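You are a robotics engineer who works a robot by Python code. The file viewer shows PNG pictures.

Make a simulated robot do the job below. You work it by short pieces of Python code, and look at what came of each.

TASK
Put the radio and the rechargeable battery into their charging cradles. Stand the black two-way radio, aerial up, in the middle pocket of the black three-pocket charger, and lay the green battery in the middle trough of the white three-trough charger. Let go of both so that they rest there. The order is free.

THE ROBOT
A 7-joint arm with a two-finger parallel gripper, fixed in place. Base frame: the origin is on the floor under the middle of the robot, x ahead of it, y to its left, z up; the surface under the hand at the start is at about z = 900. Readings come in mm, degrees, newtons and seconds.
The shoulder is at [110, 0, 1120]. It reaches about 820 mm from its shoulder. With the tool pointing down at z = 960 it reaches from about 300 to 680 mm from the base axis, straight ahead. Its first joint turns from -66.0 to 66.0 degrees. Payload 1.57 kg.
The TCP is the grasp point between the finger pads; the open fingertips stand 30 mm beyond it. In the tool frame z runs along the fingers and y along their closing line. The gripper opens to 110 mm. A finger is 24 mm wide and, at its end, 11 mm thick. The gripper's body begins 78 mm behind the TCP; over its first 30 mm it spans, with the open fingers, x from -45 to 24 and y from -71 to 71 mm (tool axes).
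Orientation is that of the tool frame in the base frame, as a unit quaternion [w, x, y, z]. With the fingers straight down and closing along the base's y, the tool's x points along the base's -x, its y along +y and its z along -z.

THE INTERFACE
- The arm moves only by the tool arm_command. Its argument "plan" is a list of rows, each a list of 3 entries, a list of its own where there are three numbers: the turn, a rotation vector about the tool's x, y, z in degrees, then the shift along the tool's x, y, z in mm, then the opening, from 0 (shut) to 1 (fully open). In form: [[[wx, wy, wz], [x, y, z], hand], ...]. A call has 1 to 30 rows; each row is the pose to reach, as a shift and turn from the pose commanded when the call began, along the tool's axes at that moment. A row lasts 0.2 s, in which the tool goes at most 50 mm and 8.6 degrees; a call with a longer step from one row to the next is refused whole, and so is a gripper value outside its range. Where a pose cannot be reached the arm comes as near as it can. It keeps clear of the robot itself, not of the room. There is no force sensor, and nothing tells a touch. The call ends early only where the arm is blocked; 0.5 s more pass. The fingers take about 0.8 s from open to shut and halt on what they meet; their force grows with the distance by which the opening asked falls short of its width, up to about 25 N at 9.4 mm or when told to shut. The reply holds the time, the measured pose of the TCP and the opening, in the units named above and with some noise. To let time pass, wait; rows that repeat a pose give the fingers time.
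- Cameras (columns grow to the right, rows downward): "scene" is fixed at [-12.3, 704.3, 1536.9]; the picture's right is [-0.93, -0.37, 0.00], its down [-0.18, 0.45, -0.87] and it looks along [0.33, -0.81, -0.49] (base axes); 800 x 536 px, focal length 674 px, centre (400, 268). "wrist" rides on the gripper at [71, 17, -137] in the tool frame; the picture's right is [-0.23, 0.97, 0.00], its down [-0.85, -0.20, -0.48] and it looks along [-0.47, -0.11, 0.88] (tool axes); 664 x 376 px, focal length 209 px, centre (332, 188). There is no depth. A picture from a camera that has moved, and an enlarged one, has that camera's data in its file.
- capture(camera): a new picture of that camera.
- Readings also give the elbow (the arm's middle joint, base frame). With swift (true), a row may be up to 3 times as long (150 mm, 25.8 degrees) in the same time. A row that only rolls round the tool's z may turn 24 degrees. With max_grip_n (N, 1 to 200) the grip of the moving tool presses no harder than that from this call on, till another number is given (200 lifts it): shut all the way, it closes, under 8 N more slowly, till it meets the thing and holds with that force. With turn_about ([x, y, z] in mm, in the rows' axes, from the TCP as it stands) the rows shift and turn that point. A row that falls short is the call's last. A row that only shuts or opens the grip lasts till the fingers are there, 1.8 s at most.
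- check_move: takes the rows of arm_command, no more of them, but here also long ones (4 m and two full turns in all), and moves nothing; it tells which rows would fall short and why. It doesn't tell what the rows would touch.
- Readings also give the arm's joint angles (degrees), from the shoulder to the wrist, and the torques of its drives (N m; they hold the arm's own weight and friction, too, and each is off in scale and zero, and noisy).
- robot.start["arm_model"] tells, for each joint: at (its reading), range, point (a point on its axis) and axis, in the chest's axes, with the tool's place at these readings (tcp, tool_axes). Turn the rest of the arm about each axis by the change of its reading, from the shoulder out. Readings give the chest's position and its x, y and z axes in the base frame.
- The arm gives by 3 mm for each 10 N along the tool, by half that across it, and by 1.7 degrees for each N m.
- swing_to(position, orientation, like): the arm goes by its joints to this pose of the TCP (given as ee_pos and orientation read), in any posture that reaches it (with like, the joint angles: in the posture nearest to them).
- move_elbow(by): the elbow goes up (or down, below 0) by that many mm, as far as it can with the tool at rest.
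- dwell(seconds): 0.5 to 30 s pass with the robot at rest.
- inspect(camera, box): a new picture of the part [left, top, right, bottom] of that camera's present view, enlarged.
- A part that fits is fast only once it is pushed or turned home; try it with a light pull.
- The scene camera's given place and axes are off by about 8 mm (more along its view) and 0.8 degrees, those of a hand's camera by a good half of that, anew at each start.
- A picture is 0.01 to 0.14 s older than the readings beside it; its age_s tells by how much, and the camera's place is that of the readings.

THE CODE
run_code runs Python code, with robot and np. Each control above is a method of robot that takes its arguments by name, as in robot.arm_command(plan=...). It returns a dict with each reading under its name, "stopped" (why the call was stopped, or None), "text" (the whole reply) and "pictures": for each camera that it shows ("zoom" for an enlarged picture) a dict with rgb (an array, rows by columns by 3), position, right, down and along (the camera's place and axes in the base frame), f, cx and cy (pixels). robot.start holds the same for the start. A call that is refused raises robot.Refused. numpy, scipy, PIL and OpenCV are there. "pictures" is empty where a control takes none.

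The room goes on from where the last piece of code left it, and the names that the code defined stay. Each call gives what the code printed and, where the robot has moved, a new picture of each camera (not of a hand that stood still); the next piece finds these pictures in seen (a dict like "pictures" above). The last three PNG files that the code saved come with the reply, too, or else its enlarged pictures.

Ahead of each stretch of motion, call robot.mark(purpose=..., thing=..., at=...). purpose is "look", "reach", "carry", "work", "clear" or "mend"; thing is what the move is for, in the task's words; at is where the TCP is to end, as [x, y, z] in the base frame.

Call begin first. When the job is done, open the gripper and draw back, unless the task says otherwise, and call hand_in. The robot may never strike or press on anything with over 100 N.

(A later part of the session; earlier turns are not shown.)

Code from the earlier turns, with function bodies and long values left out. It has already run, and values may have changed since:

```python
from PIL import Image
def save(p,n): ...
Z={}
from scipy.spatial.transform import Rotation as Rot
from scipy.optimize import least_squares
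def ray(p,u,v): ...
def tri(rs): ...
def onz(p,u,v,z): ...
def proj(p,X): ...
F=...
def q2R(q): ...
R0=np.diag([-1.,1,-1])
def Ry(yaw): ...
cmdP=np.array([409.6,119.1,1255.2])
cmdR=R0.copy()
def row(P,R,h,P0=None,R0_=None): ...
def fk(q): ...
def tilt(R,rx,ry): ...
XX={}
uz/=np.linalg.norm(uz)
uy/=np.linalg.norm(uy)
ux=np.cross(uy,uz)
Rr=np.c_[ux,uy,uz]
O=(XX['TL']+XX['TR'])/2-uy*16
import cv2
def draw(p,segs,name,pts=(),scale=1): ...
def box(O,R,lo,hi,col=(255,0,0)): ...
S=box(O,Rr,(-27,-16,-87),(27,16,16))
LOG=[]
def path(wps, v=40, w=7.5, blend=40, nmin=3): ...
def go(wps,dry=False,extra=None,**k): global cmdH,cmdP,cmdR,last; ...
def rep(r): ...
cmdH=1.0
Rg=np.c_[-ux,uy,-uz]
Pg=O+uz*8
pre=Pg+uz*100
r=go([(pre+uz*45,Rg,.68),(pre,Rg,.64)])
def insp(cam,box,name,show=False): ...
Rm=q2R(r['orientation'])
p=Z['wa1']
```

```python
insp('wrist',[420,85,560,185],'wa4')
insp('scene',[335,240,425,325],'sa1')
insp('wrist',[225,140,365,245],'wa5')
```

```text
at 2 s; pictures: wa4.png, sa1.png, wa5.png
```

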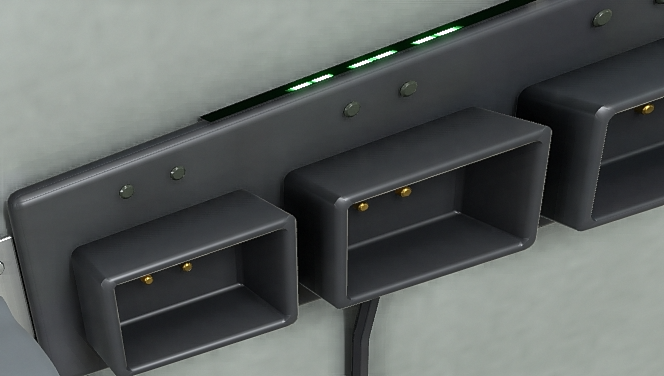

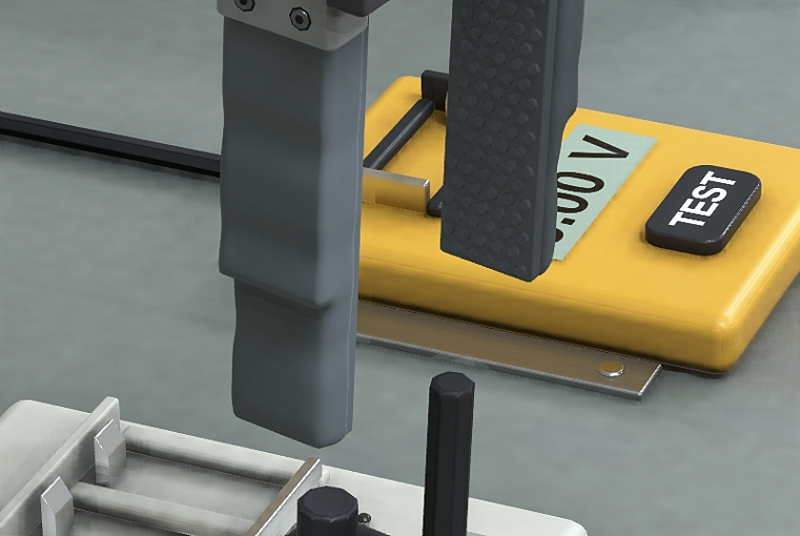

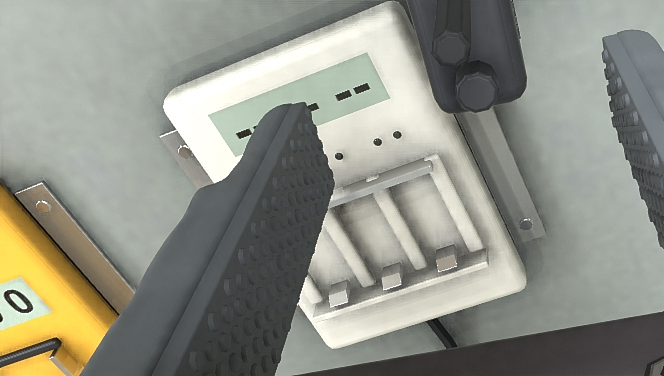

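```python
def add(k,*o): F.setdefault(k,[]).extend(o)
add('ant',('wa1',299,252),('sa1',452,381));add('knob',('wa1',333,308),('sa1',327,502))
add('pinm1',('wa4',363,207));add('pinm2',('wa4',406,192));add('ledm1',('wa4',351,109));add('ledm2',('wa4',408,89))
add('ledl1',('wa4',126,191));add('ledl2',('wa4',178,173));add('ledr1',('wa4',602,18));add('boltb',('wa1',640,265))
add('boltw',('wa3',518,188));add('bolty2',('wa5',43,206),('sa1',611,369))
add('boltw2',('wa3',41,88),('w4',97,53))
add('wl6',('wa3',338,63),('w4',344,58));add('wl5',('wa3',311,73),('w4',320,63));add('wl4',('wa3',257,93),('w4',273,75))
add('batg',('wa2',410,141))
for k in ['p+-','p--','p-+','p++','pfloor']:F.pop(k,None)
# finger corner observations: (picture,u,v,sx,sy)
FG=[('w6',303,90,1,-1),('w6',367,243,-1,-1),('w7',264,104,1,1),('s7',659,191,1,-1),('s7',537,172,-1,-1),
    ('wa1',499,237,1,1),('wa3',211,18,1,-1),('wa3',250,135,-1,-1),('sa1',530,281,1,-1),('sa1',441,249,-1,-1)]
ST={0:(np.array([409.6,119.1,1255.2]),R0,robot.start)}
Mpos=np.array([71.6,17.2,-137.6]);Mr=np.array([-.2258,.9742,.0]);Ma=np.array([-.466,-.109,.878])
Ma/=np.linalg.norm(Ma);Mr-=Ma*(Mr@Ma);Mr/=np.linalg.norm(Mr);MR=np.c_[Mr,np.cross(Ma,Mr),Ma]
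sp=robot.start['pictures']['scene'];SR=Rot.from_matrix(np.c_[sp['right'],sp['down'],sp['along']]).as_matrix();SP=np.array(sp['position'])
rv=lambda v:Rot.from_rotvec(v,degrees=True).as_matrix()
TP={}  # points fixed in the tool frame (held thing)
def BA(verbose=True):
    global CAL
    for i,l in enumerate(LOG): ST[i+1]=l
    ks=sorted({Z[o[0]]['k'] for f in list(F.values())+list(TP.values())+[FG] for o in f}|{len(LOG)})
    names=[k for k in F if len(F[k])>1];tn=list(TP)
    X0=[tri([ray(Z[n],u,v) for n,u,v in F[k]])[0] for k in names]
    T0=[np.array([0,0,20.]) for k in tn]
    def unpack(x):
        c={'S':(SP+x[0:3],SR@rv(x[3:6])),'M':(Mpos+x[6:9],MR@rv(x[9:12])),'off':x[12:15],'fg':x[15:18],'T':{}}
        for j,k in enumerate(ks):
            d=x[18+6*j:24+6*j];c['T'][k]=(ST[k][0]+x[12:15]+d[:3],rv(d[3:])@ST[k][1])
        n=18+6*len(ks);c['X']={k:x[n+3*i:n+3*i+3] for i,k in enumerate(names)}
        n+=3*len(names);c['TX']={k:x[n+3*i:n+3*i+3] for i,k in enumerate(tn)}
        return c
    def res(x,det=False):
        c=unpack(x);o=[x[0:3]/6,x[3:6]/.6,x[6:9]/3,x[9:12]/.4,x[12:15]/1.0,(x[15:18]-[11.7,1.0,29.7])/.4];D=[]
        for j,k in enumerate(ks):
            d=x[18+6*j:24+6*j];o+=[d[:3]/.6,d[3:]/.2];rd=ST[k][2]
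            o+=[(c['T'][k][0]-rd['ee_pos'])/.8,Rot.from_matrix(c['T'][k][1]@q2R(rd['orientation']).T).as_rotvec(degrees=True)/.2]
        cams={}
        def ob(n,X,u,v,lab,s=1.3):
            if n not in cams:cams[n]=cam(n,c)
            e=proj(cams[n],X)-[u,v];o.append(e/s);D.append((lab,n,e))
        for k in names:
            for n,u,v in F[k]:ob(n,c['X'][k],u,v,k)
        for k in tn:
            for n,u,v in TP[k]:
                P,R=c['T'][Z[n]['k']];ob(n,P+R@c['TX'][k],u,v,k)
        for n,u,v,sx,sy in FG:
            k=Z[n]['k'];P,R=c['T'][k];g=ST[k][2]['finger_gap'];hw,e,tz=c['fg']
            ob(n,P+R@np.array([sx*hw,sy*(g/2+e),tz]),u,v,'fg',2.)
        return D if det else np.concatenate(o)
    x0=np.r_[np.zeros(15),11.7,1,29.7,np.zeros(6*len(ks)),np.ravel(X0),np.ravel(T0)]
    s=least_squares(res,x0,loss='soft_l1',f_scale=2);CAL=unpack(s.x)
    if verbose:
        print('cost',s.cost,'scene',s.x[:6],'wrist',s.x[6:12],'off',s.x[12:15],'fg',s.x[15:18])
        for j,k in enumerate(ks):print(' stop',k,s.x[18+6*j:24+6*j])
        print('big',[(a,b,np.round(e,1)) for a,b,e in res(s.x,True) if np.linalg.norm(e)>3])
    return CAL
def cam(n,c=None):
    c=c or CAL;p=Z[n]
    if p['cam']=='scene':P,R=c['S']
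    else:
        Pt,Rt=c['T'][p['k']];P=Pt+Rt@c['M'][0];R=Rt@c['M'][1]
    q=dict(p);q.update(position=P,right=R[:,0],down=R[:,1],along=R[:,2]);return q
BA()
for k,X in CAL['X'].items():print(k,X)
```

```text
cost 14.926994125956016 scene [ 5.38 -8.26 -4.9   0.11  0.1  -0.17] wrist [ 1.1   0.98  0.23  0.05 -0.12 -0.19] off [-0.24 -0.59 -0.3 ] fg [11.68  1.09 29.67]
 stop 0 [ 0.09  0.3   0.34  0.04 -0.04  0.01]
 stop 1 [-0.17 -0.54 -0.47 -0.09 -0.03 -0.11]
big []
ant [ 294.01  -14.01 1055.9 ]
knob [ 326.18  -18.92 1014.22]
batg [257.75 -85.39 906.84]
pinm1 [424.46 212.77 918.35]
pinm2 [424.25 228.67 918.59]
ledm1 [383.21 210.98 913.55]
ledm2 [383.26 230.72 914.24]
ledl1 [383.44 125.72 913.52]
ledl2 [383.39 145.86 913.93]
ledr1 [383.13 295.7  914.71]
boltb [401.2   70.88 904.5 ]
boltw [457.59 -39.53 903.4 ]
bolty1 [ 440.75 -271.85  898.25]
bolty2 [ 351.88 -265.73  902.51]
TL [332.84  -3.37 988.74]
TR [299.37   1.75 987.15]
BR [300.12   1.42 970.8 ]
BL [333.85  -3.64 972.45]
gTL [336.44  -4.24 958.26]
gTR [299.22   1.73 956.11]
gBL [338.66  -4.09 922.31]
gBR [300.92   1.87 919.84]
boltw2 [ 352.04 -180.22  903.27]
wl6 [375.   -74.78 920.12]
wl5 [374.55 -84.36 921.11]
wl4 [ 374.59 -104.42  921.15]
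at 2 s; pictures: none, as the robot has not moved
```

```python
XX=CAL['X']
ux=(XX['TL']-XX['TR'])+(XX['BL']-XX['BR'])+(XX['gTL']-XX['gTR'])+(XX['gBL']-XX['gBR']);ux/=np.linalg.norm(ux)
uz=XX['TL']+XX['TR']-XX['gBL']-XX['gBR'];uz/=np.linalg.norm(uz)
uy=np.cross(uz,ux);uy/=np.linalg.norm(uy);ux=np.cross(uy,uz)
Rr=np.c_[ux,uy,uz];O=(XX['TL']+XX['TR'])/2-uy*16
print(Rr*100,O)
for k in ['ant','knob','TL','TR','gBL','gBR']:print(k,Rr.T@(XX[k]-O))
Rg=np.c_[-ux,uy,-uz];Pg=O+uz*7-CAL['off']
robot.mark(purpose='reach',thing='black two-way radio',at=[float(x) for x in Pg])
r=go([(Pg,Rg,.5)],v=32,extra=[0.0])
insp('scene',[335,265,435,400],'sb1')
insp('wrist',[260,100,400,240],'wb1')
```

```text
[[ 98.66  15.35  -5.51]
 [-15.35  98.81   0.44]
 [  5.51   0.41  99.85]] [313.65 -16.62 987.88]
ant [-16.03  -0.16  69.01]
knob [14.17 -0.24 25.6 ]
TL [16.95 16.04 -0.14]
TR [-16.95  15.96   0.14]
gBL [ 19.14  15.96 -66.79]
gBR [-19.14  16.04 -67.15]
7 rows; every row is in reach
t 5.1 stopped None pos [311.9, -16.7, 994.8] err [-1.6  -0.7  -0.37] rot err [-0.   -0.16  0.  ] gap 32.0
 q [-43.7, 12.8, -41.0, 147.2, 22.1, 21.2, -8.0] tq [0.32, -3.61, -0.35, -1.92, -0.16, 0.04, -0.02]
at 5 s; pictures: scene, wrist, sb1.png, wb1.png
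```

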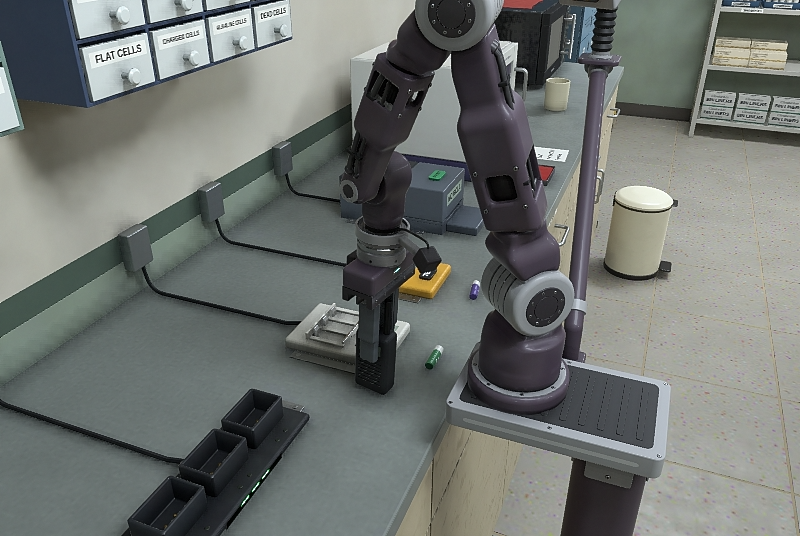

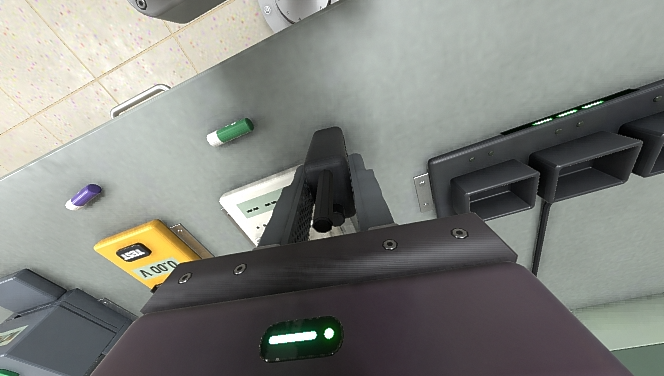

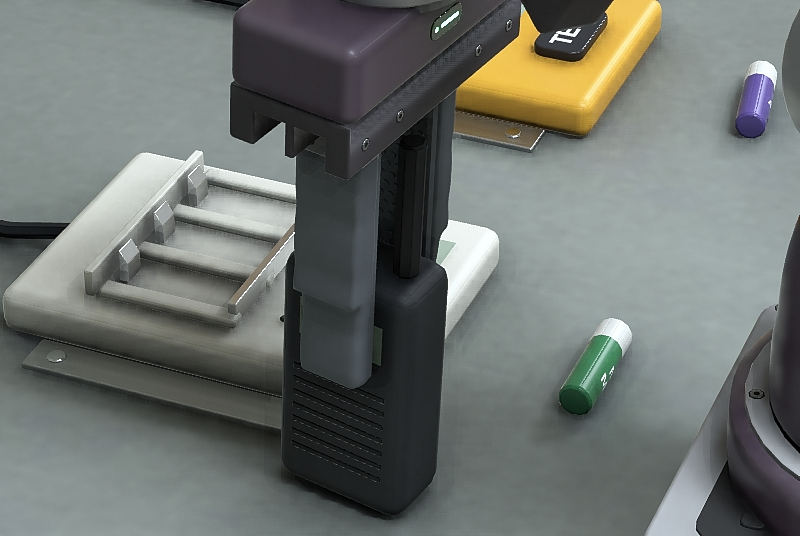

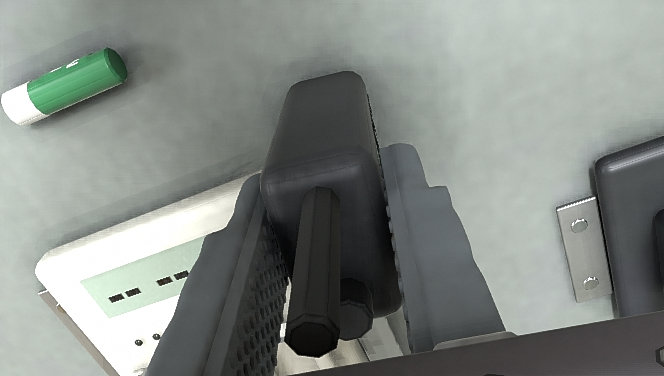

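```python
insp('wrist',[195,105,270,158],'wb2')
insp('wrist',[430,110,660,240],'wb3')
Pk=(CAL['X']['pinm1']+CAL['X']['pinm2'])/2;print(Pk)
Rp=Ry(90.1);Pa=np.array([Pk[0],Pk[1],1052.])-CAL['off']
robot.mark(purpose='carry',thing='black two-way radio',at=[float(Pk[0]),float(Pk[1]),1009.])
r=go([(cmdP+np.array([0,4,85]),cmdR,0),(Pa+[0,0,35],Rp,0),(Pa,Rp,0)],blend=45)
insp('scene',[150,330,290,500],'sc1')
insp('wrist',[270,85,400,185],'wc1')
```

```text
[424.36 220.72 918.47]
18 rows; every row is in reach
t 9.2 stopped None pos [424.7, 220.7, 1052.1] err [ 0.1  -0.61 -0.2 ] rot err [-0.16 -0.16 -0.34] gap 31.6
 q [-46.7, 26.2, -6.5, 100.0, 3.4, 54.1, -50.9] tq [-0.65, -9.42, -0.68, -3.52, -0.57, -0.05, 0.06]
at 9 s; pictures: scene, wrist, wb3.png, sc1.png, wc1.png
```

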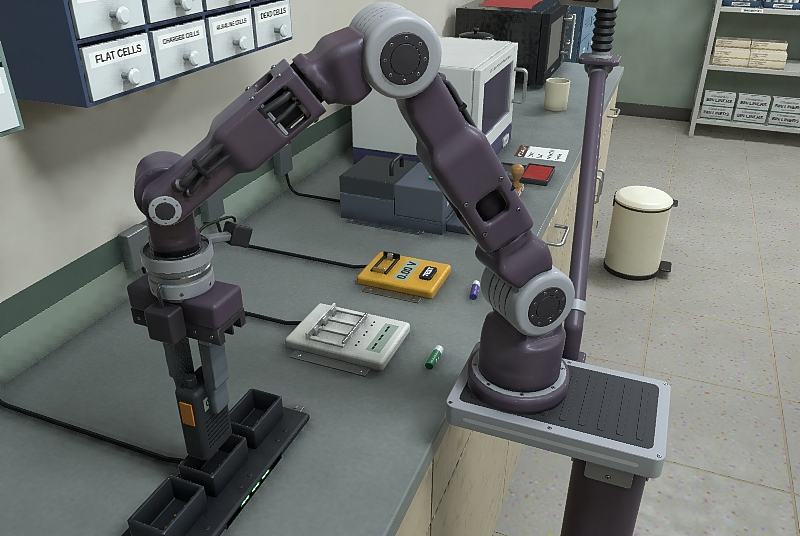

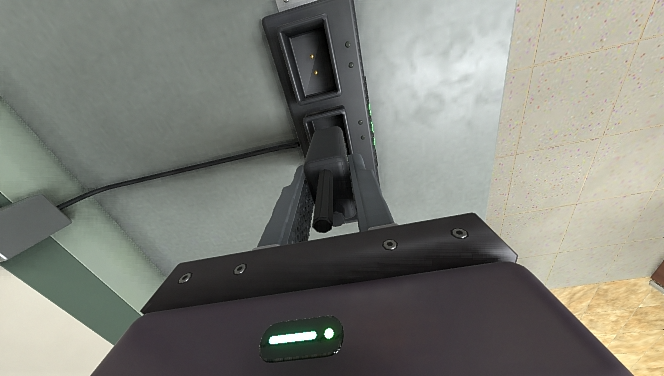

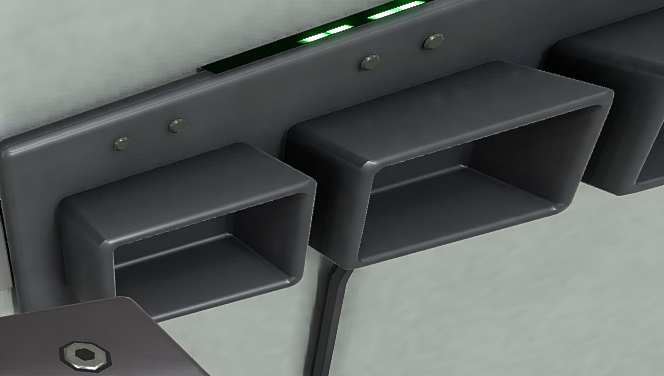

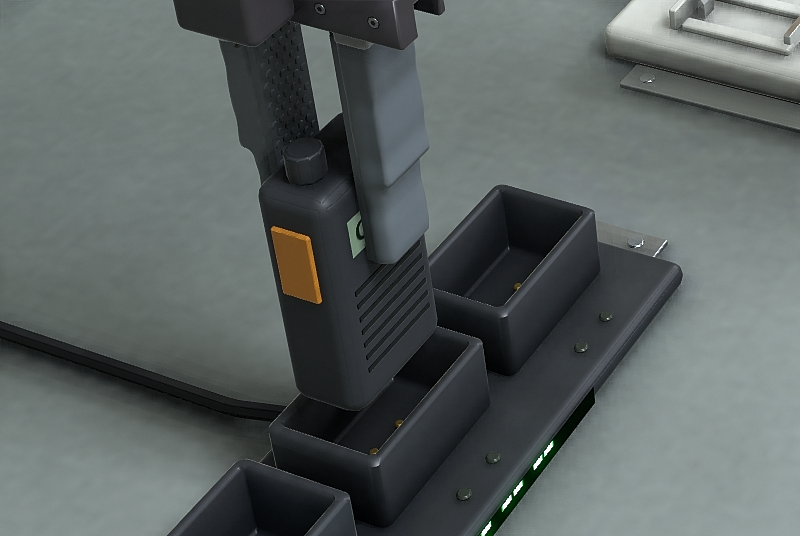

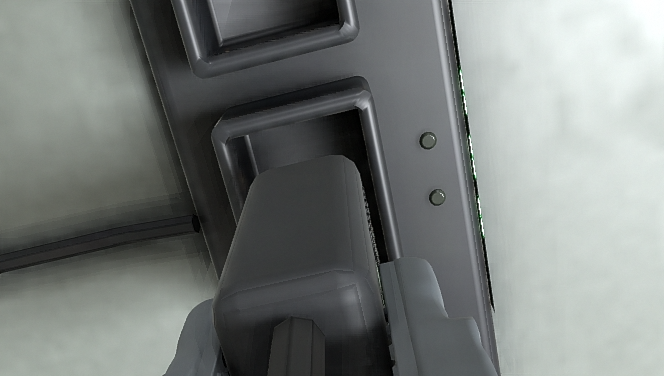

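```python
add('ledm1',('wc1',428,140),('wb3',370,62));add('ledm2',('wc1',437,197),('wb3',433,41))
add('ledl1',('wb3',122,143));add('ledl2',('wb3',177,126));add('boltb',('wb1',579,226))
BA()
X=CAL['X'];Pk=(X['pinm1']+X['pinm2'])/2;print(Pk,X['ledm1'],X['ledm2'])
P,R=CAL['T'][3];print(P,P-cmdP)
S=box(P,R,(-26.5,-16,-9),(26.5,16,93.5))+box(np.array([Pk[0],Pk[1],0]),Ry(90.1)@R0,(-29,-19,916),(29,19,946),(0,255,0))
draw(cam('sc1'),S,'o1.png',scale=1.5);draw(cam('wc1'),S,'o2.png',scale=1.5)
insp('scene',[280,290,415,380],'sc2')
```

```text
cost 19.270664276593294 scene [ 6.62 -7.81 -8.26  0.29  0.18 -0.05] wrist [ 1.27  1.63  1.15 -0.17 -0.3  -0.15] off [-0.43 -0.62 -0.29] fg [11.63  0.93 29.65]
 stop 0 [ 0.04  0.24  0.19  0.03 -0.03 -0.01]
 stop 1 [ 0.07 -0.61 -0.27 -0.08 -0.05 -0.13]
 stop 2 [-0.48 -0.18 -0.12 -0.03 -0.06  0.  ]
 stop 3 [ 0.18  0.28  0.09 -0.02 -0.07 -0.19]
big [('fg', 'wa3', array([ 0.7, -3.2]))]
[425.42 219.33 918.21] [384.34 209.62 913.39] [384.45 229.35 913.67]
[ 424.34  220.97 1052.11] [-0.25 -0.34 -0.2 ]
at 9 s; pictures: o1.png, o2.png, sc2.png
```

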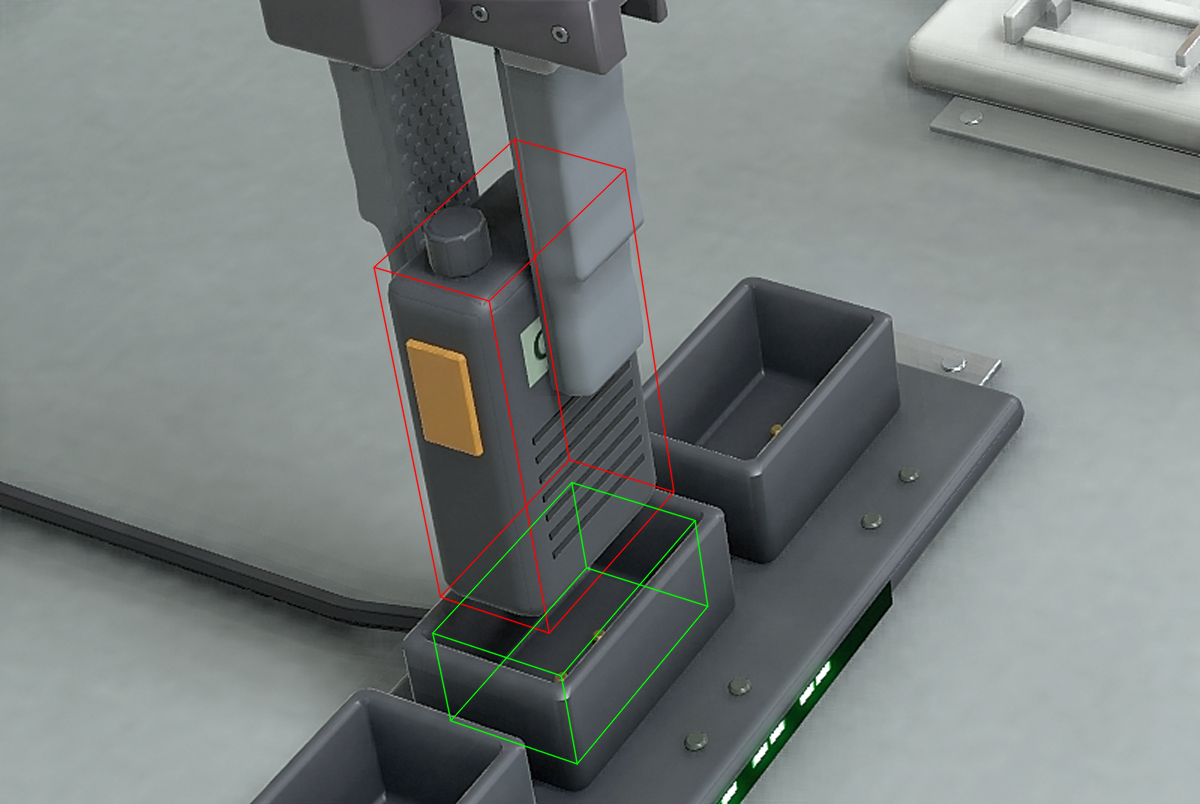

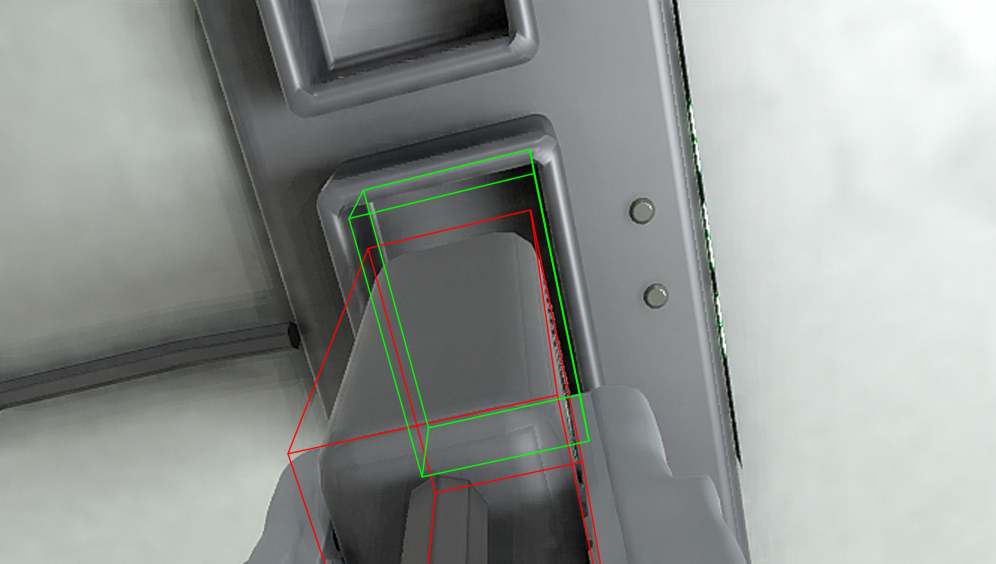

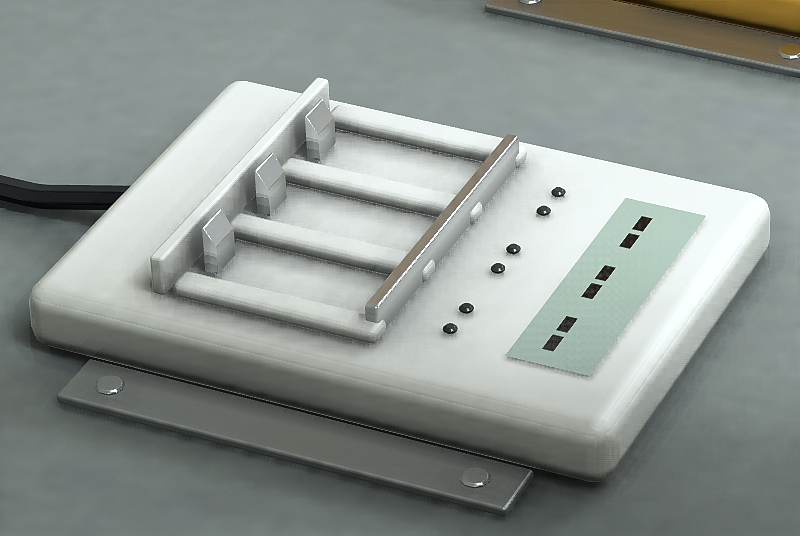

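```python
robot.mark(purpose='carry',thing='black two-way radio',at=[425.6,219.3,1009.])
P1=cmdP+[1.0,-1.9,0]
r=go([(P1+[0,0,-9],Rp,0),(np.r_[P1[:2],1009.0],Rp,0)],v=10,blend=4)
insp('scene',[150,360,290,510],'sd1')
insp('wrist',[270,85,400,185],'wd1')
```

```text
7 rows; every row is in reach
t 10.9 stopped None pos [425.3, 218.9, 1010.0] err [-0.3  -0.51  1.  ] rot err [-0.16 -0.16 -0.34] gap 31.6
 q [-46.0, 30.2, -6.0, 104.3, 4.1, 45.8, -51.8] tq [0.11, -8.69, -0.24, -3.18, -0.34, 0.03, -0.03]
at 11 s; pictures: scene, wrist, sd1.png, wd1.png
```

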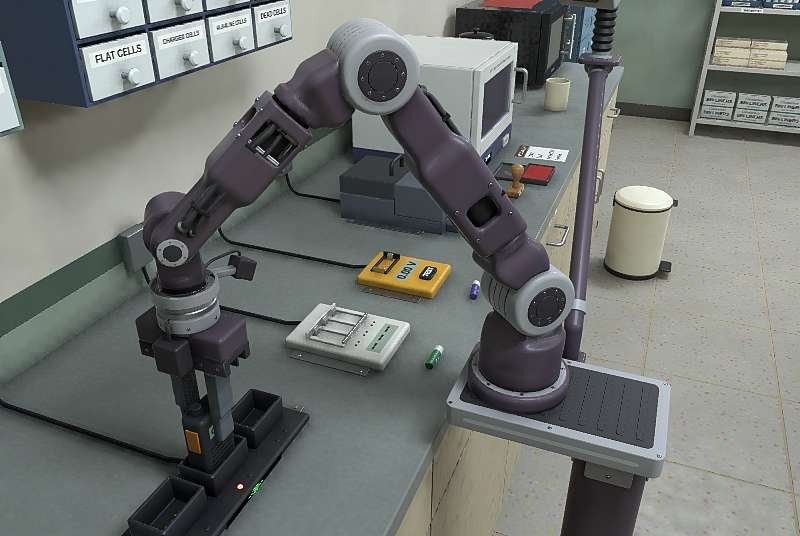

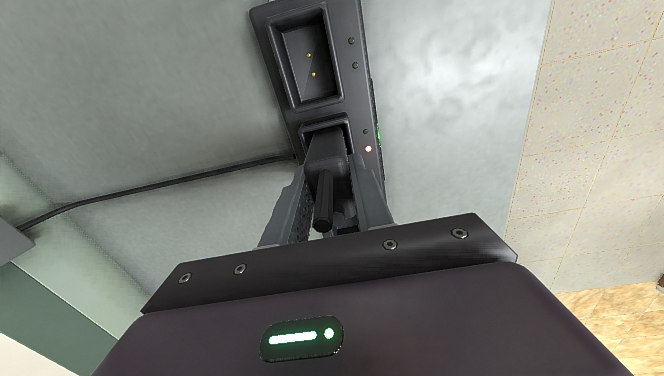

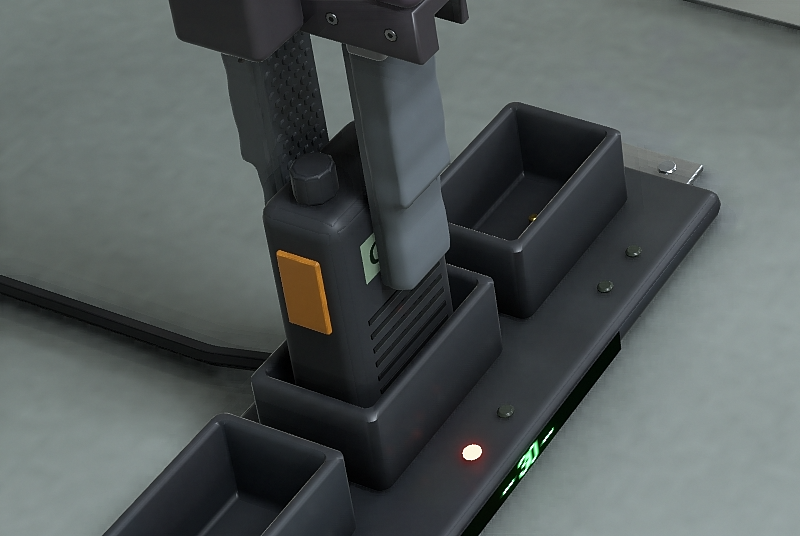

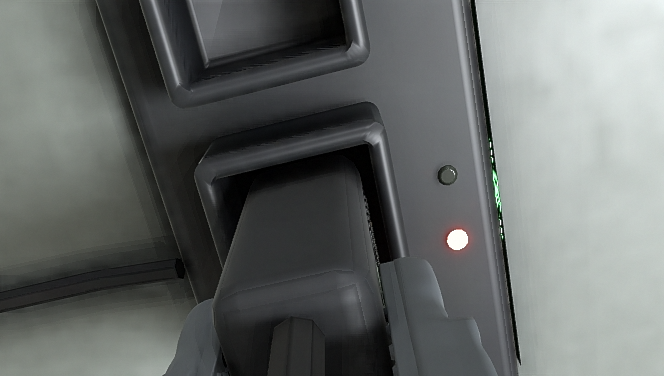

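```python
insp('scene',[298,298,368,350],'sd2')
save(Z['wb2'],'o1.png')
Image.fromarray(Z['wa3']['rgb'][90:330,190:500]).resize((1240,960),Image.BICUBIC).save('o2.png')
```

```text
at 11 s; pictures: sd2.png, o1.png, o2.png
```

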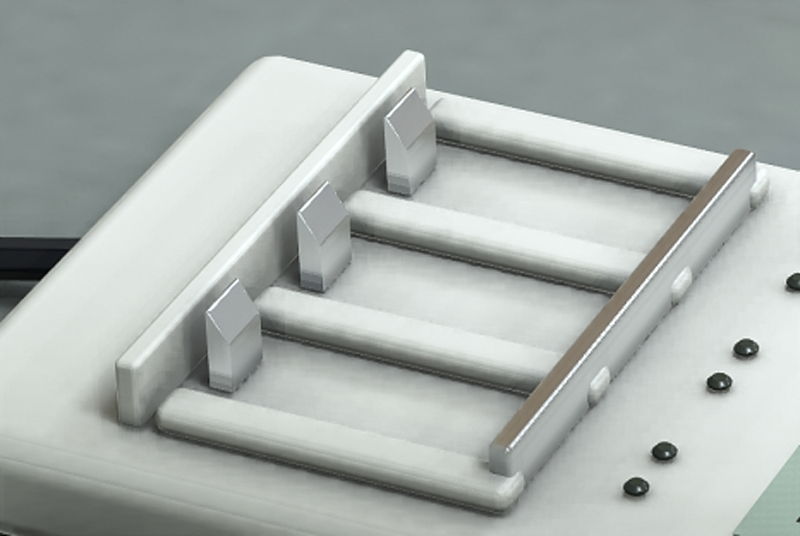

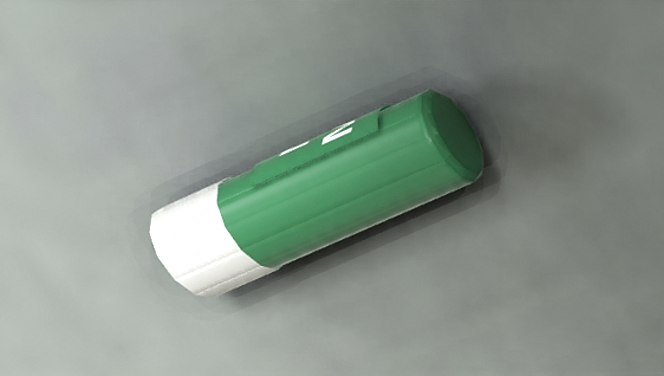

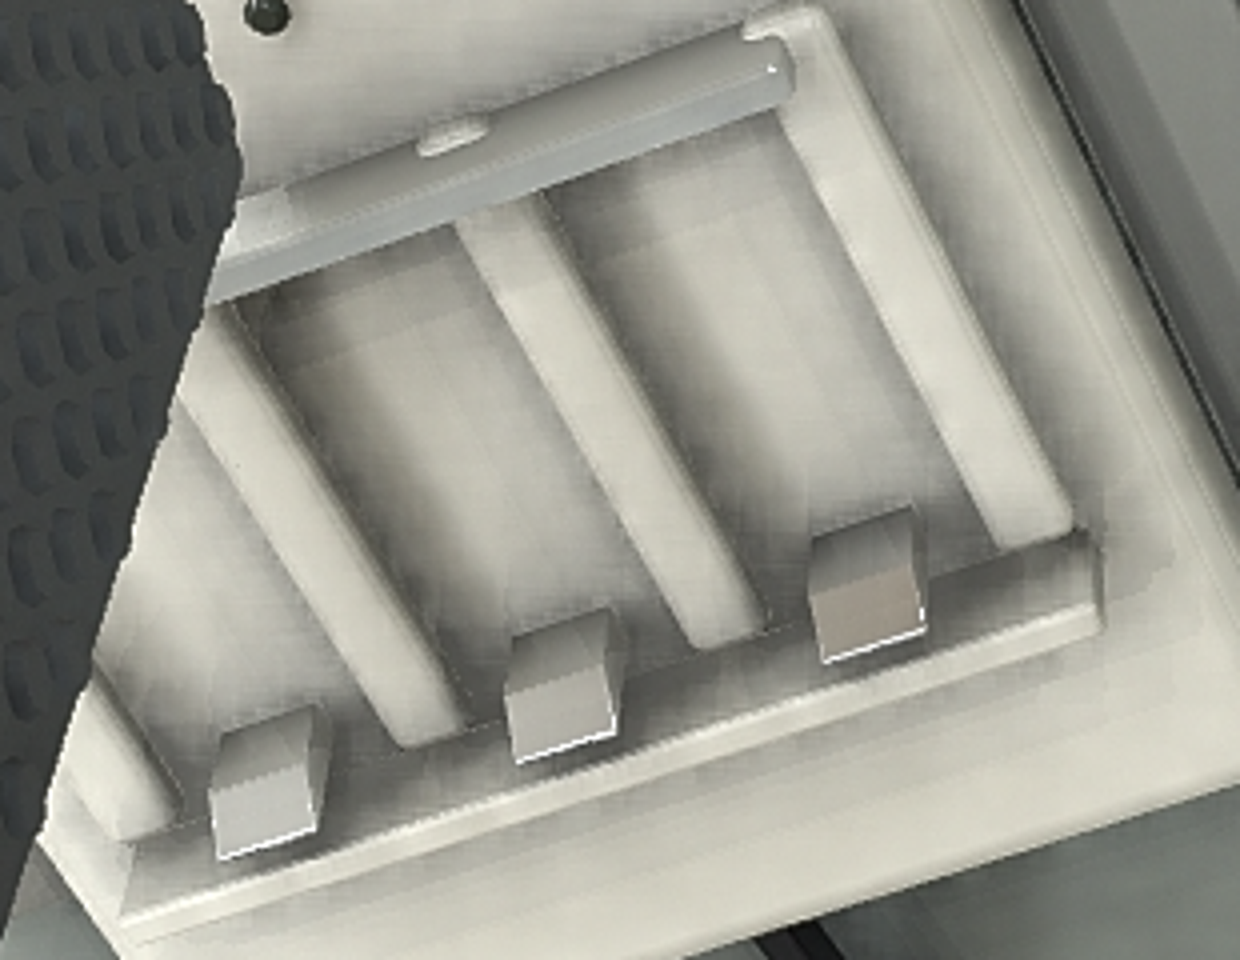

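```python
o2=lambda u,v:('wa3',190+u/4,90+v/4)
add('Wm_t+',('sd2',298,210),o2(616,735));add('Wm_t-',('sd2',329,181),o2(517,762))
add('Wm_l+',('sd2',320,243),o2(602,668));add('Wm_l-',('sd2',349,213),o2(504,695));add('Wm_b+',('sd2',321,293),o2(607,608))
add('Wr_t+',('sd2',206,311),o2(924,633));add('Wr_t-',('sd2',237,279),o2(823,661));add('Wr_l+',('sd2',229,345),o2(911,566));add('Wr_l-',('sd2',259,313),o2(811,595));add('Wr_b+',('sd2',230,394),o2(911,505))
add('Wl_t+',('sd2',385,117),o2(316,831));add('Wl_t-',('sd2',414,88),o2(219,858));add('Wl_l+',('sd2',406,149),o2(305,766));add('Wl_l-',('sd2',434,121),o2(209,794))
add('Wbar_o',('sd2',506,449),o2(772,70));add('Wbar_i',('sd2',490,446),o2(790,97))
add('wl6',('sd2',637,487));add('wl5',('sd2',665,451));add('wl4',('sd2',720,382));add('wl3',('sd2',746,348),('w4',250,80))
add('Wd++',('sc2',505,357),('wa5',391,99));add('Wd-+',('sc2',588,377),('wa5',366,52));add('Wd--',('sc2',706,215),('wa5',207,115))
add('boltw',('sc2',110,384));add('batg',('wb2',456,135))
BA()
X=CAL['X']
for k in X:
    if k[0] in 'Ww' or k[:2]=='ba':print(k,X[k])
d=X['Wr_t+']+X['Wr_t-']+X['Wr_l+']+X['Wr_l-']-(X['Wl_t+']+X['Wl_t-']+X['Wl_l+']+X['Wl_l-']);print(d/4,np.degrees(np.arctan2(-d[0],d[1])))
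d=X['Wd-+']-X['Wd--'];print(d,np.degrees(np.arctan2(-d[0],d[1])))
```

```text
cost 24.87674297136055 scene [ 5.08 -7.06 -8.85  0.36  0.1   0.01] wrist [ 1.34  1.51  1.18 -0.18 -0.27 -0.14] off [-0.4  -0.6  -0.07] fg [11.64  0.93 29.65]
 stop 0 [ 0.    0.27  0.06  0.05 -0.04 -0.01]
 stop 1 [ 0.17 -0.53 -0.66 -0.06 -0.05 -0.13]
 stop 2 [-0.72 -0.4   0.1  -0.06 -0.04  0.01]
 stop 3 [ 0.27  0.38  0.03  0.   -0.1  -0.2 ]
 stop 4 [ 0.04  0.03  0.38 -0.08 -0.08 -0.17]
big [('fg', 'wa3', array([ 0.8, -3.2]))]
batg [258.6  -85.46 907.12]
wl6 [375.3  -75.05 921.3 ]
wl5 [375.13 -84.78 921.61]
wl4 [ 375.18 -104.92  921.43]
Wm_t+ [ 447.3  -105.13  935.3 ]
Wm_t- [ 446.84 -114.71  935.07]
Wm_l+ [ 443.8  -105.22  929.94]
Wm_l- [ 443.63 -114.83  929.75]
Wm_b+ [ 444.5  -105.76  920.09]
Wr_t+ [447.64 -75.48 934.71]
Wr_t- [447.3  -84.95 934.79]
Wr_l+ [443.88 -75.19 929.61]
Wr_l- [443.72 -84.71 929.58]
Wr_b+ [444.36 -75.32 920.34]
Wl_t+ [ 447.36 -135.11  934.91]
Wl_t- [ 447.05 -144.79  934.8 ]
Wl_l+ [ 443.93 -135.19  929.62]
Wl_l- [ 443.92 -145.11  929.11]
Wbar_o [392.23 -65.91 929.73]
Wbar_i [394.75 -65.53 929.91]
wl3 [ 375.17 -114.73  921.57]
Wd++ [357.5  -70.1  920.42]
Wd-+ [333.94 -70.51 920.03]
Wd-- [ 333.34 -150.17  920.95]
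[ 0.07 59.97  0.06] -0.06661655093503627
[ 0.6  79.67 -0.92] -0.4313269810725541
at 11 s; pictures: none, as the robot has not moved
```

```python
def cylpts(c,yaw,L,rad,n=48):
    a=np.array([np.cos(np.radians(yaw)),np.sin(np.radians(yaw)),0]);b=np.array([-a[1],a[0],0]);t=np.linspace(0,2*np.pi,n,endpoint=False)
    ring=lambda s,r:c+a*s+r*(np.outer(np.cos(t),b)+np.outer(np.sin(t),[0,0,1]))
    return ring(-L/2,rad),ring(L/2,rad)
def bmask(n):
    im=Z[n]['rgb'].astype(float);g=(im[...,1]>1.35*im[...,0])&(im[...,1]>35)
    w=im.min(2)>(195 if n[0]=='w' else 160)
    m=(g|w).astype(np.uint8);m=cv2.morphologyEx(m,cv2.MORPH_CLOSE,np.ones((7,7)))
    nl,lab,st,ce=cv2.connectedComponentsWithStats(m);i=np.argmax([((lab==j)&g).sum() for j in range(1,nl)])+1
    return cv2.convexHull(np.argwhere(lab==i)[:,::-1].astype(np.int32))[:,0]+.5
def fitbat(ns,x0):
    H={n:bmask(n) for n in ns};th=np.radians(np.arange(0,360,5));D=np.c_[np.cos(th),np.sin(th)]
    def res(x):
        o=[]
        for n in ns:
            c=cam(n);A,B=cylpts(x[:3],x[3],x[4],x[5]-.6);A2,B2=cylpts(x[:3],x[3],x[4]-1.4,x[5])
            pp=np.array([proj(c,q) for q in np.r_[A,B,A2,B2]])
            o.append(((pp@D.T).max(0)-(H[n]@D.T).max(0))/c['f']*np.linalg.norm(x[:3]-c['position']))
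        return np.concatenate(o)
    s=least_squares(res,x0,loss='soft_l1',f_scale=.3);print(s.x,np.std(s.fun));return s.x
for ns in (['wa2','wb2','w3','s3'],['wa2','wb2','s3']):
    xb=fitbat(ns,[255,-110,907,-95,50,7.2])
def cylsegs(x):
    A,B=cylpts(x[:3],x[3],x[4],x[5],24);return [(Q[i-1],Q[i]) for Q in(A,B) for i in range(24)]
draw(cam('wb2'),cylsegs(xb),'o1.png');draw(cam('s3'),cylsegs(xb),'o2.png')
I=np.eye(3);S=[]
for y in (-65,-95,-125,-155):S+=box(np.array([0,y,0]),I,(391,-4,920),(451,4,926))
S+=box(np.zeros(3),I,(392,-155,920),(395,-65,930),(0,160,0))+box(np.zeros(3),I,(453,-159,920),(457,-61,934),(0,0,255))
draw(cam('sd2'),S,'o3.png',scale=1.5)
```

```text
[ 258.27 -109.37  907.45  -90.55   48.42    6.67] 0.28857117503888774
[ 258.31 -109.41  907.37  -90.37   48.37    6.78] 0.18184204219739844
at 11 s; pictures: o1.png, o2.png, o3.png
```

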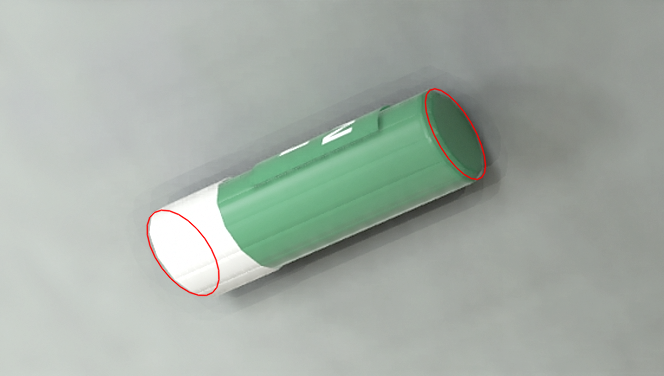

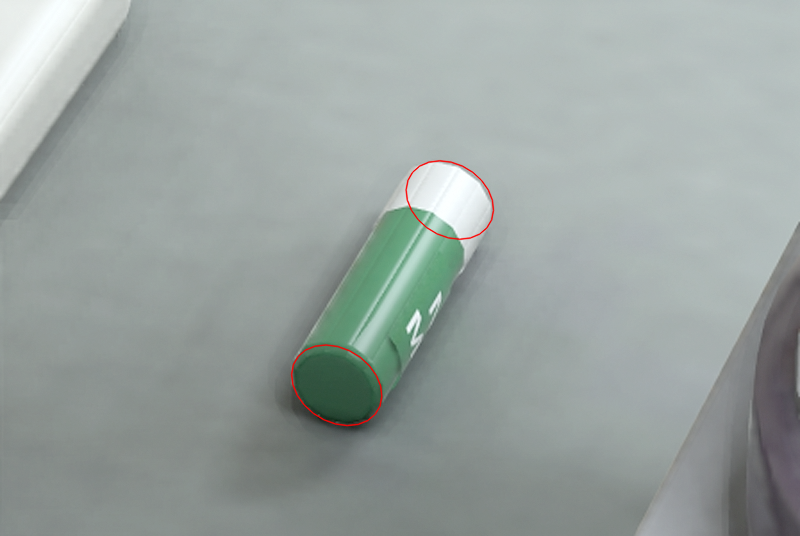

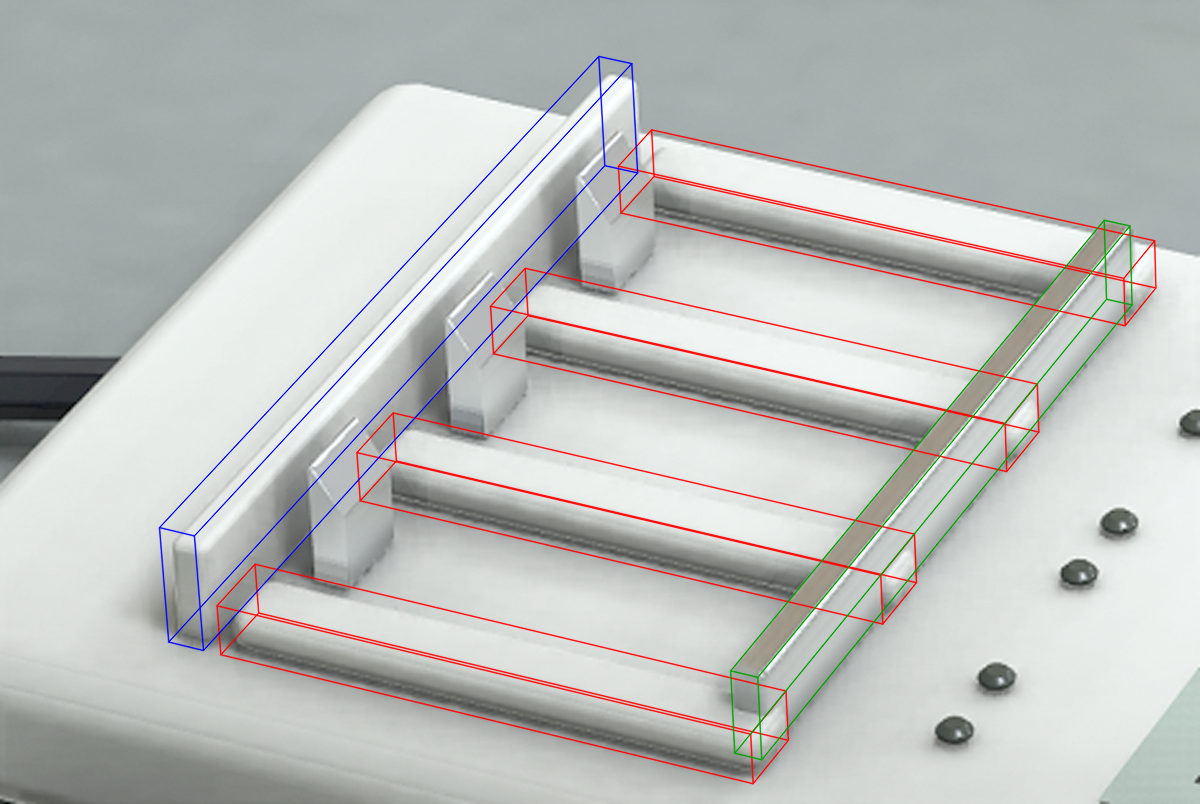

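```python
Rb=tilt(Ry(89.6),0,6.5)
Cb=np.array([258.3,-109.4,907.2])
Pb=Cb-Rb[:,2]*27.3-CAL['off']
preb=Pb-Rb[:,2]*38
up=cmdP+[0,-8,75];mid=np.array([405,110,1100.])
print(robot.check_move(plan=[row(up,Rp,.6),row(mid,Rp,.5),row(preb-Rb[:,2]*50,Rb,.3),row(preb,Rb,.3),row(Pb,Rb,.3),row(preb,Rb,0),row([420,-110,1000],Ry(0),0),row([420,-110,954],Ry(0),0)])['text'])
robot.mark(purpose='clear',thing='black two-way radio',at=[float(x) for x in up])
r=robot.arm_command(plan=[[[0,0,0],[0,0,0],.6]]);cmdH=.6;print(r['finger_gap'],r['stopped'],r['ee_pos'],r['joint torques'])
robot.mark(purpose='reach',thing='green battery',at=[float(x) for x in Pb])
r=go([(up,Rp,.6),(mid,Rp,.55),(preb-Rb[:,2]*70,Rb,.32),(preb,Rb,.28)],blend=45)
insp('wrist',[285,120,385,200],'we1')
insp('scene',[395,290,475,380],'se1')
```

```text
every row is in reach
65.6 None [425.2, 218.9, 1010.0] [-0.11, -8.73, -0.57, -3.09, -0.44, 0.02, 0.06]
15 rows; every row is in reach
t 15.3 stopped None pos [264.2, -107.8, 970.8] err [-1.89  1.   -1.35] rot err [ 0.03 -0.01  0.07] gap 30.9
 q [-1.4, 19.3, -24.5, 146.6, 14.4, 22.4, -125.6] tq [-0.5, -5.1, -0.81, -0.81, -0.21, 0.05, 0.05]
at 16 s; pictures: scene, wrist, we1.png, se1.png
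```

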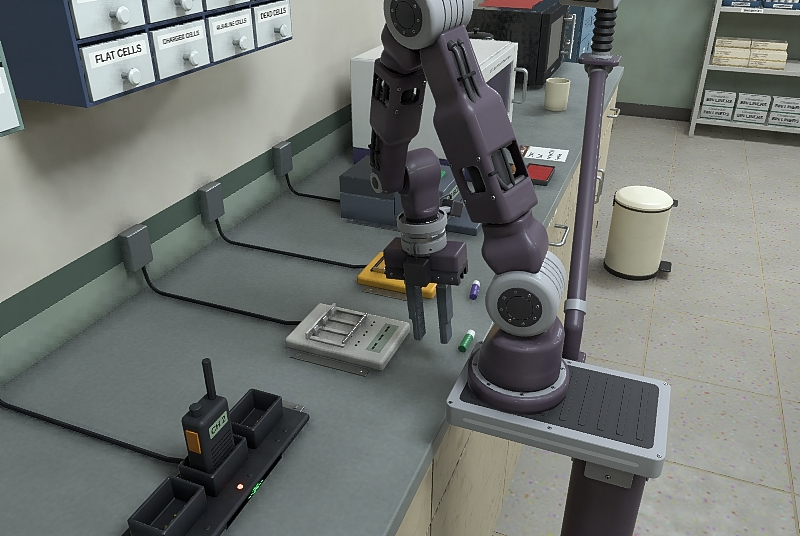

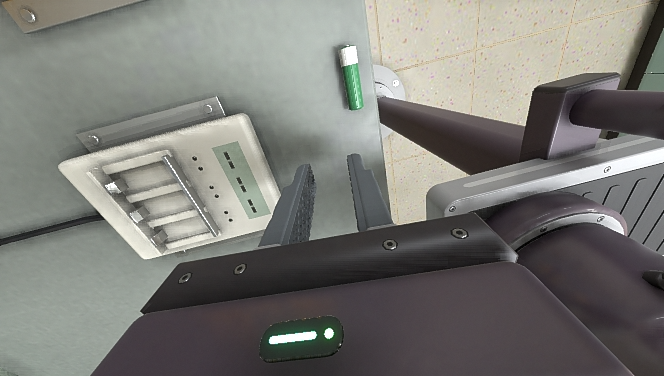

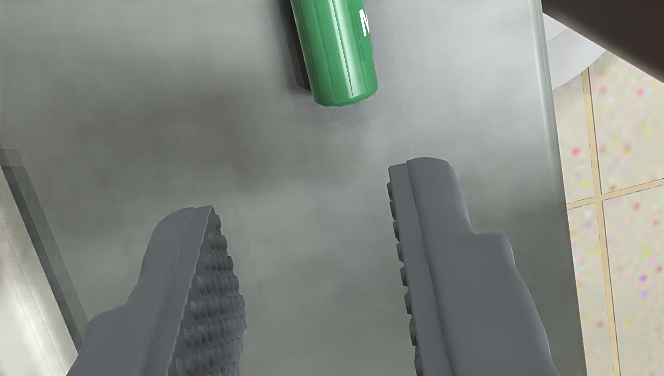

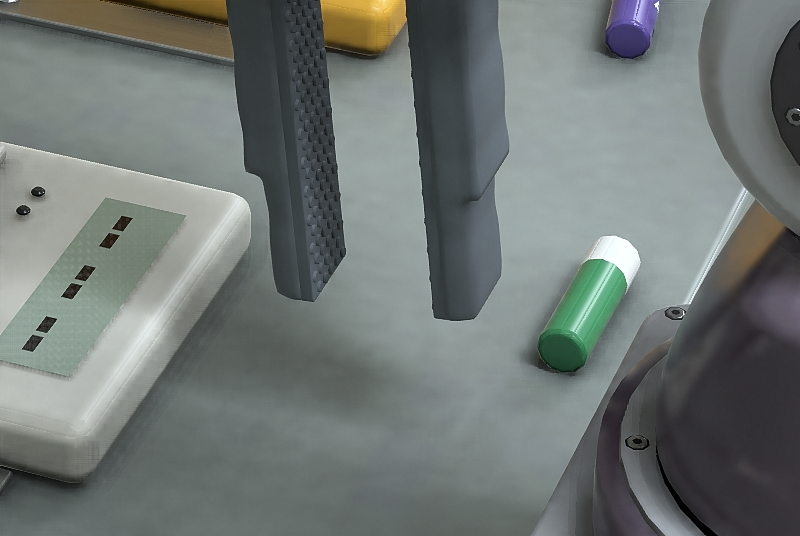

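```python
insp('wrist',[300,35,400,120],'wf1',True)
insp('scene',[435,315,505,365],'sf1',True)
print(Z['we1']['age_s'],Z['se1']['age_s'])
insp('wrist',[300,35,400,120],'wf2')
print(np.abs(Z['wf1']['rgb'].astype(int)-Z['wf2']['rgb']).mean())
print(tri([ray(seen['wrist'],350,78),ray(seen['scene'],466,340)]))
```

```text
wf1 {'position': array([ 262.3, -180.6, 1110.1]), 'right': array([-0.97,  0.23,  0.11]), 'down': array([0.26, 0.85, 0.45]), 'along': array([ 0.01,  0.46, -0.89]), 'f': 924.2, 'cx': 252.4, 'cy': 676.8, 'age_s': 0.033, 'cam': 'wrist', 'k': 5}
sf1 {'position': array([ -12.3,  704.3, 1536.9]), 'right': array([-0.93, -0.37,  0.  ]), 'down': array([-0.18,  0.45, -0.87]), 'along': array([ 0.33, -0.81, -0.49]), 'f': 7230.5, 'cx': -350.4, 'cy': -503.8, 'age_s': 0.045, 'cam': 'scene', 'k': 5}
0.051 0.025
12.511243110740836
(array([ 224.55, -173.84,  901.28]), [np.float64(0.8240579010476489), np.float64(0.824057901047667)])
at 16 s; pictures: wf1.png, sf1.png, wf2.png
```

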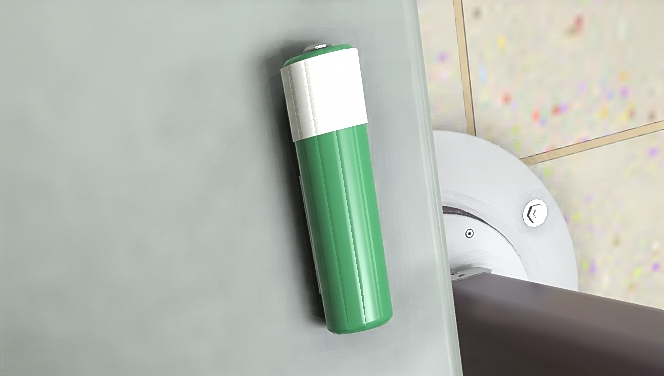

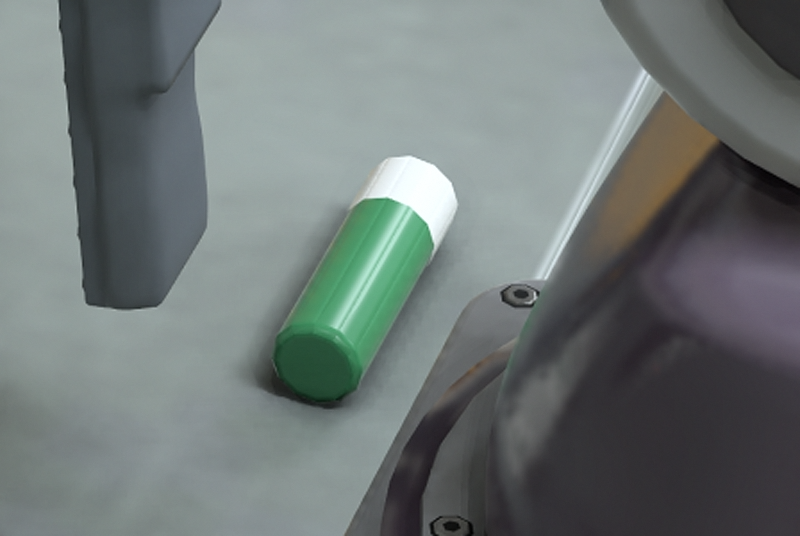

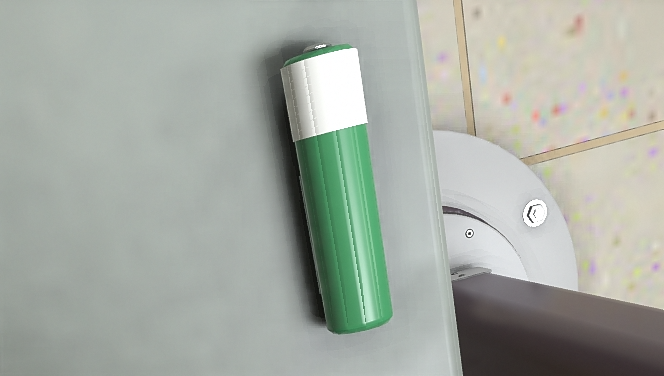

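```python
insp('wrist',[85,135,245,255],'wf3')
insp('wrist',[170,90,290,230],'wf4')
insp('wrist',[280,135,400,215],'wf5')
```

```text
at 16 s; pictures: wf3.png, wf4.png, wf5.png
```

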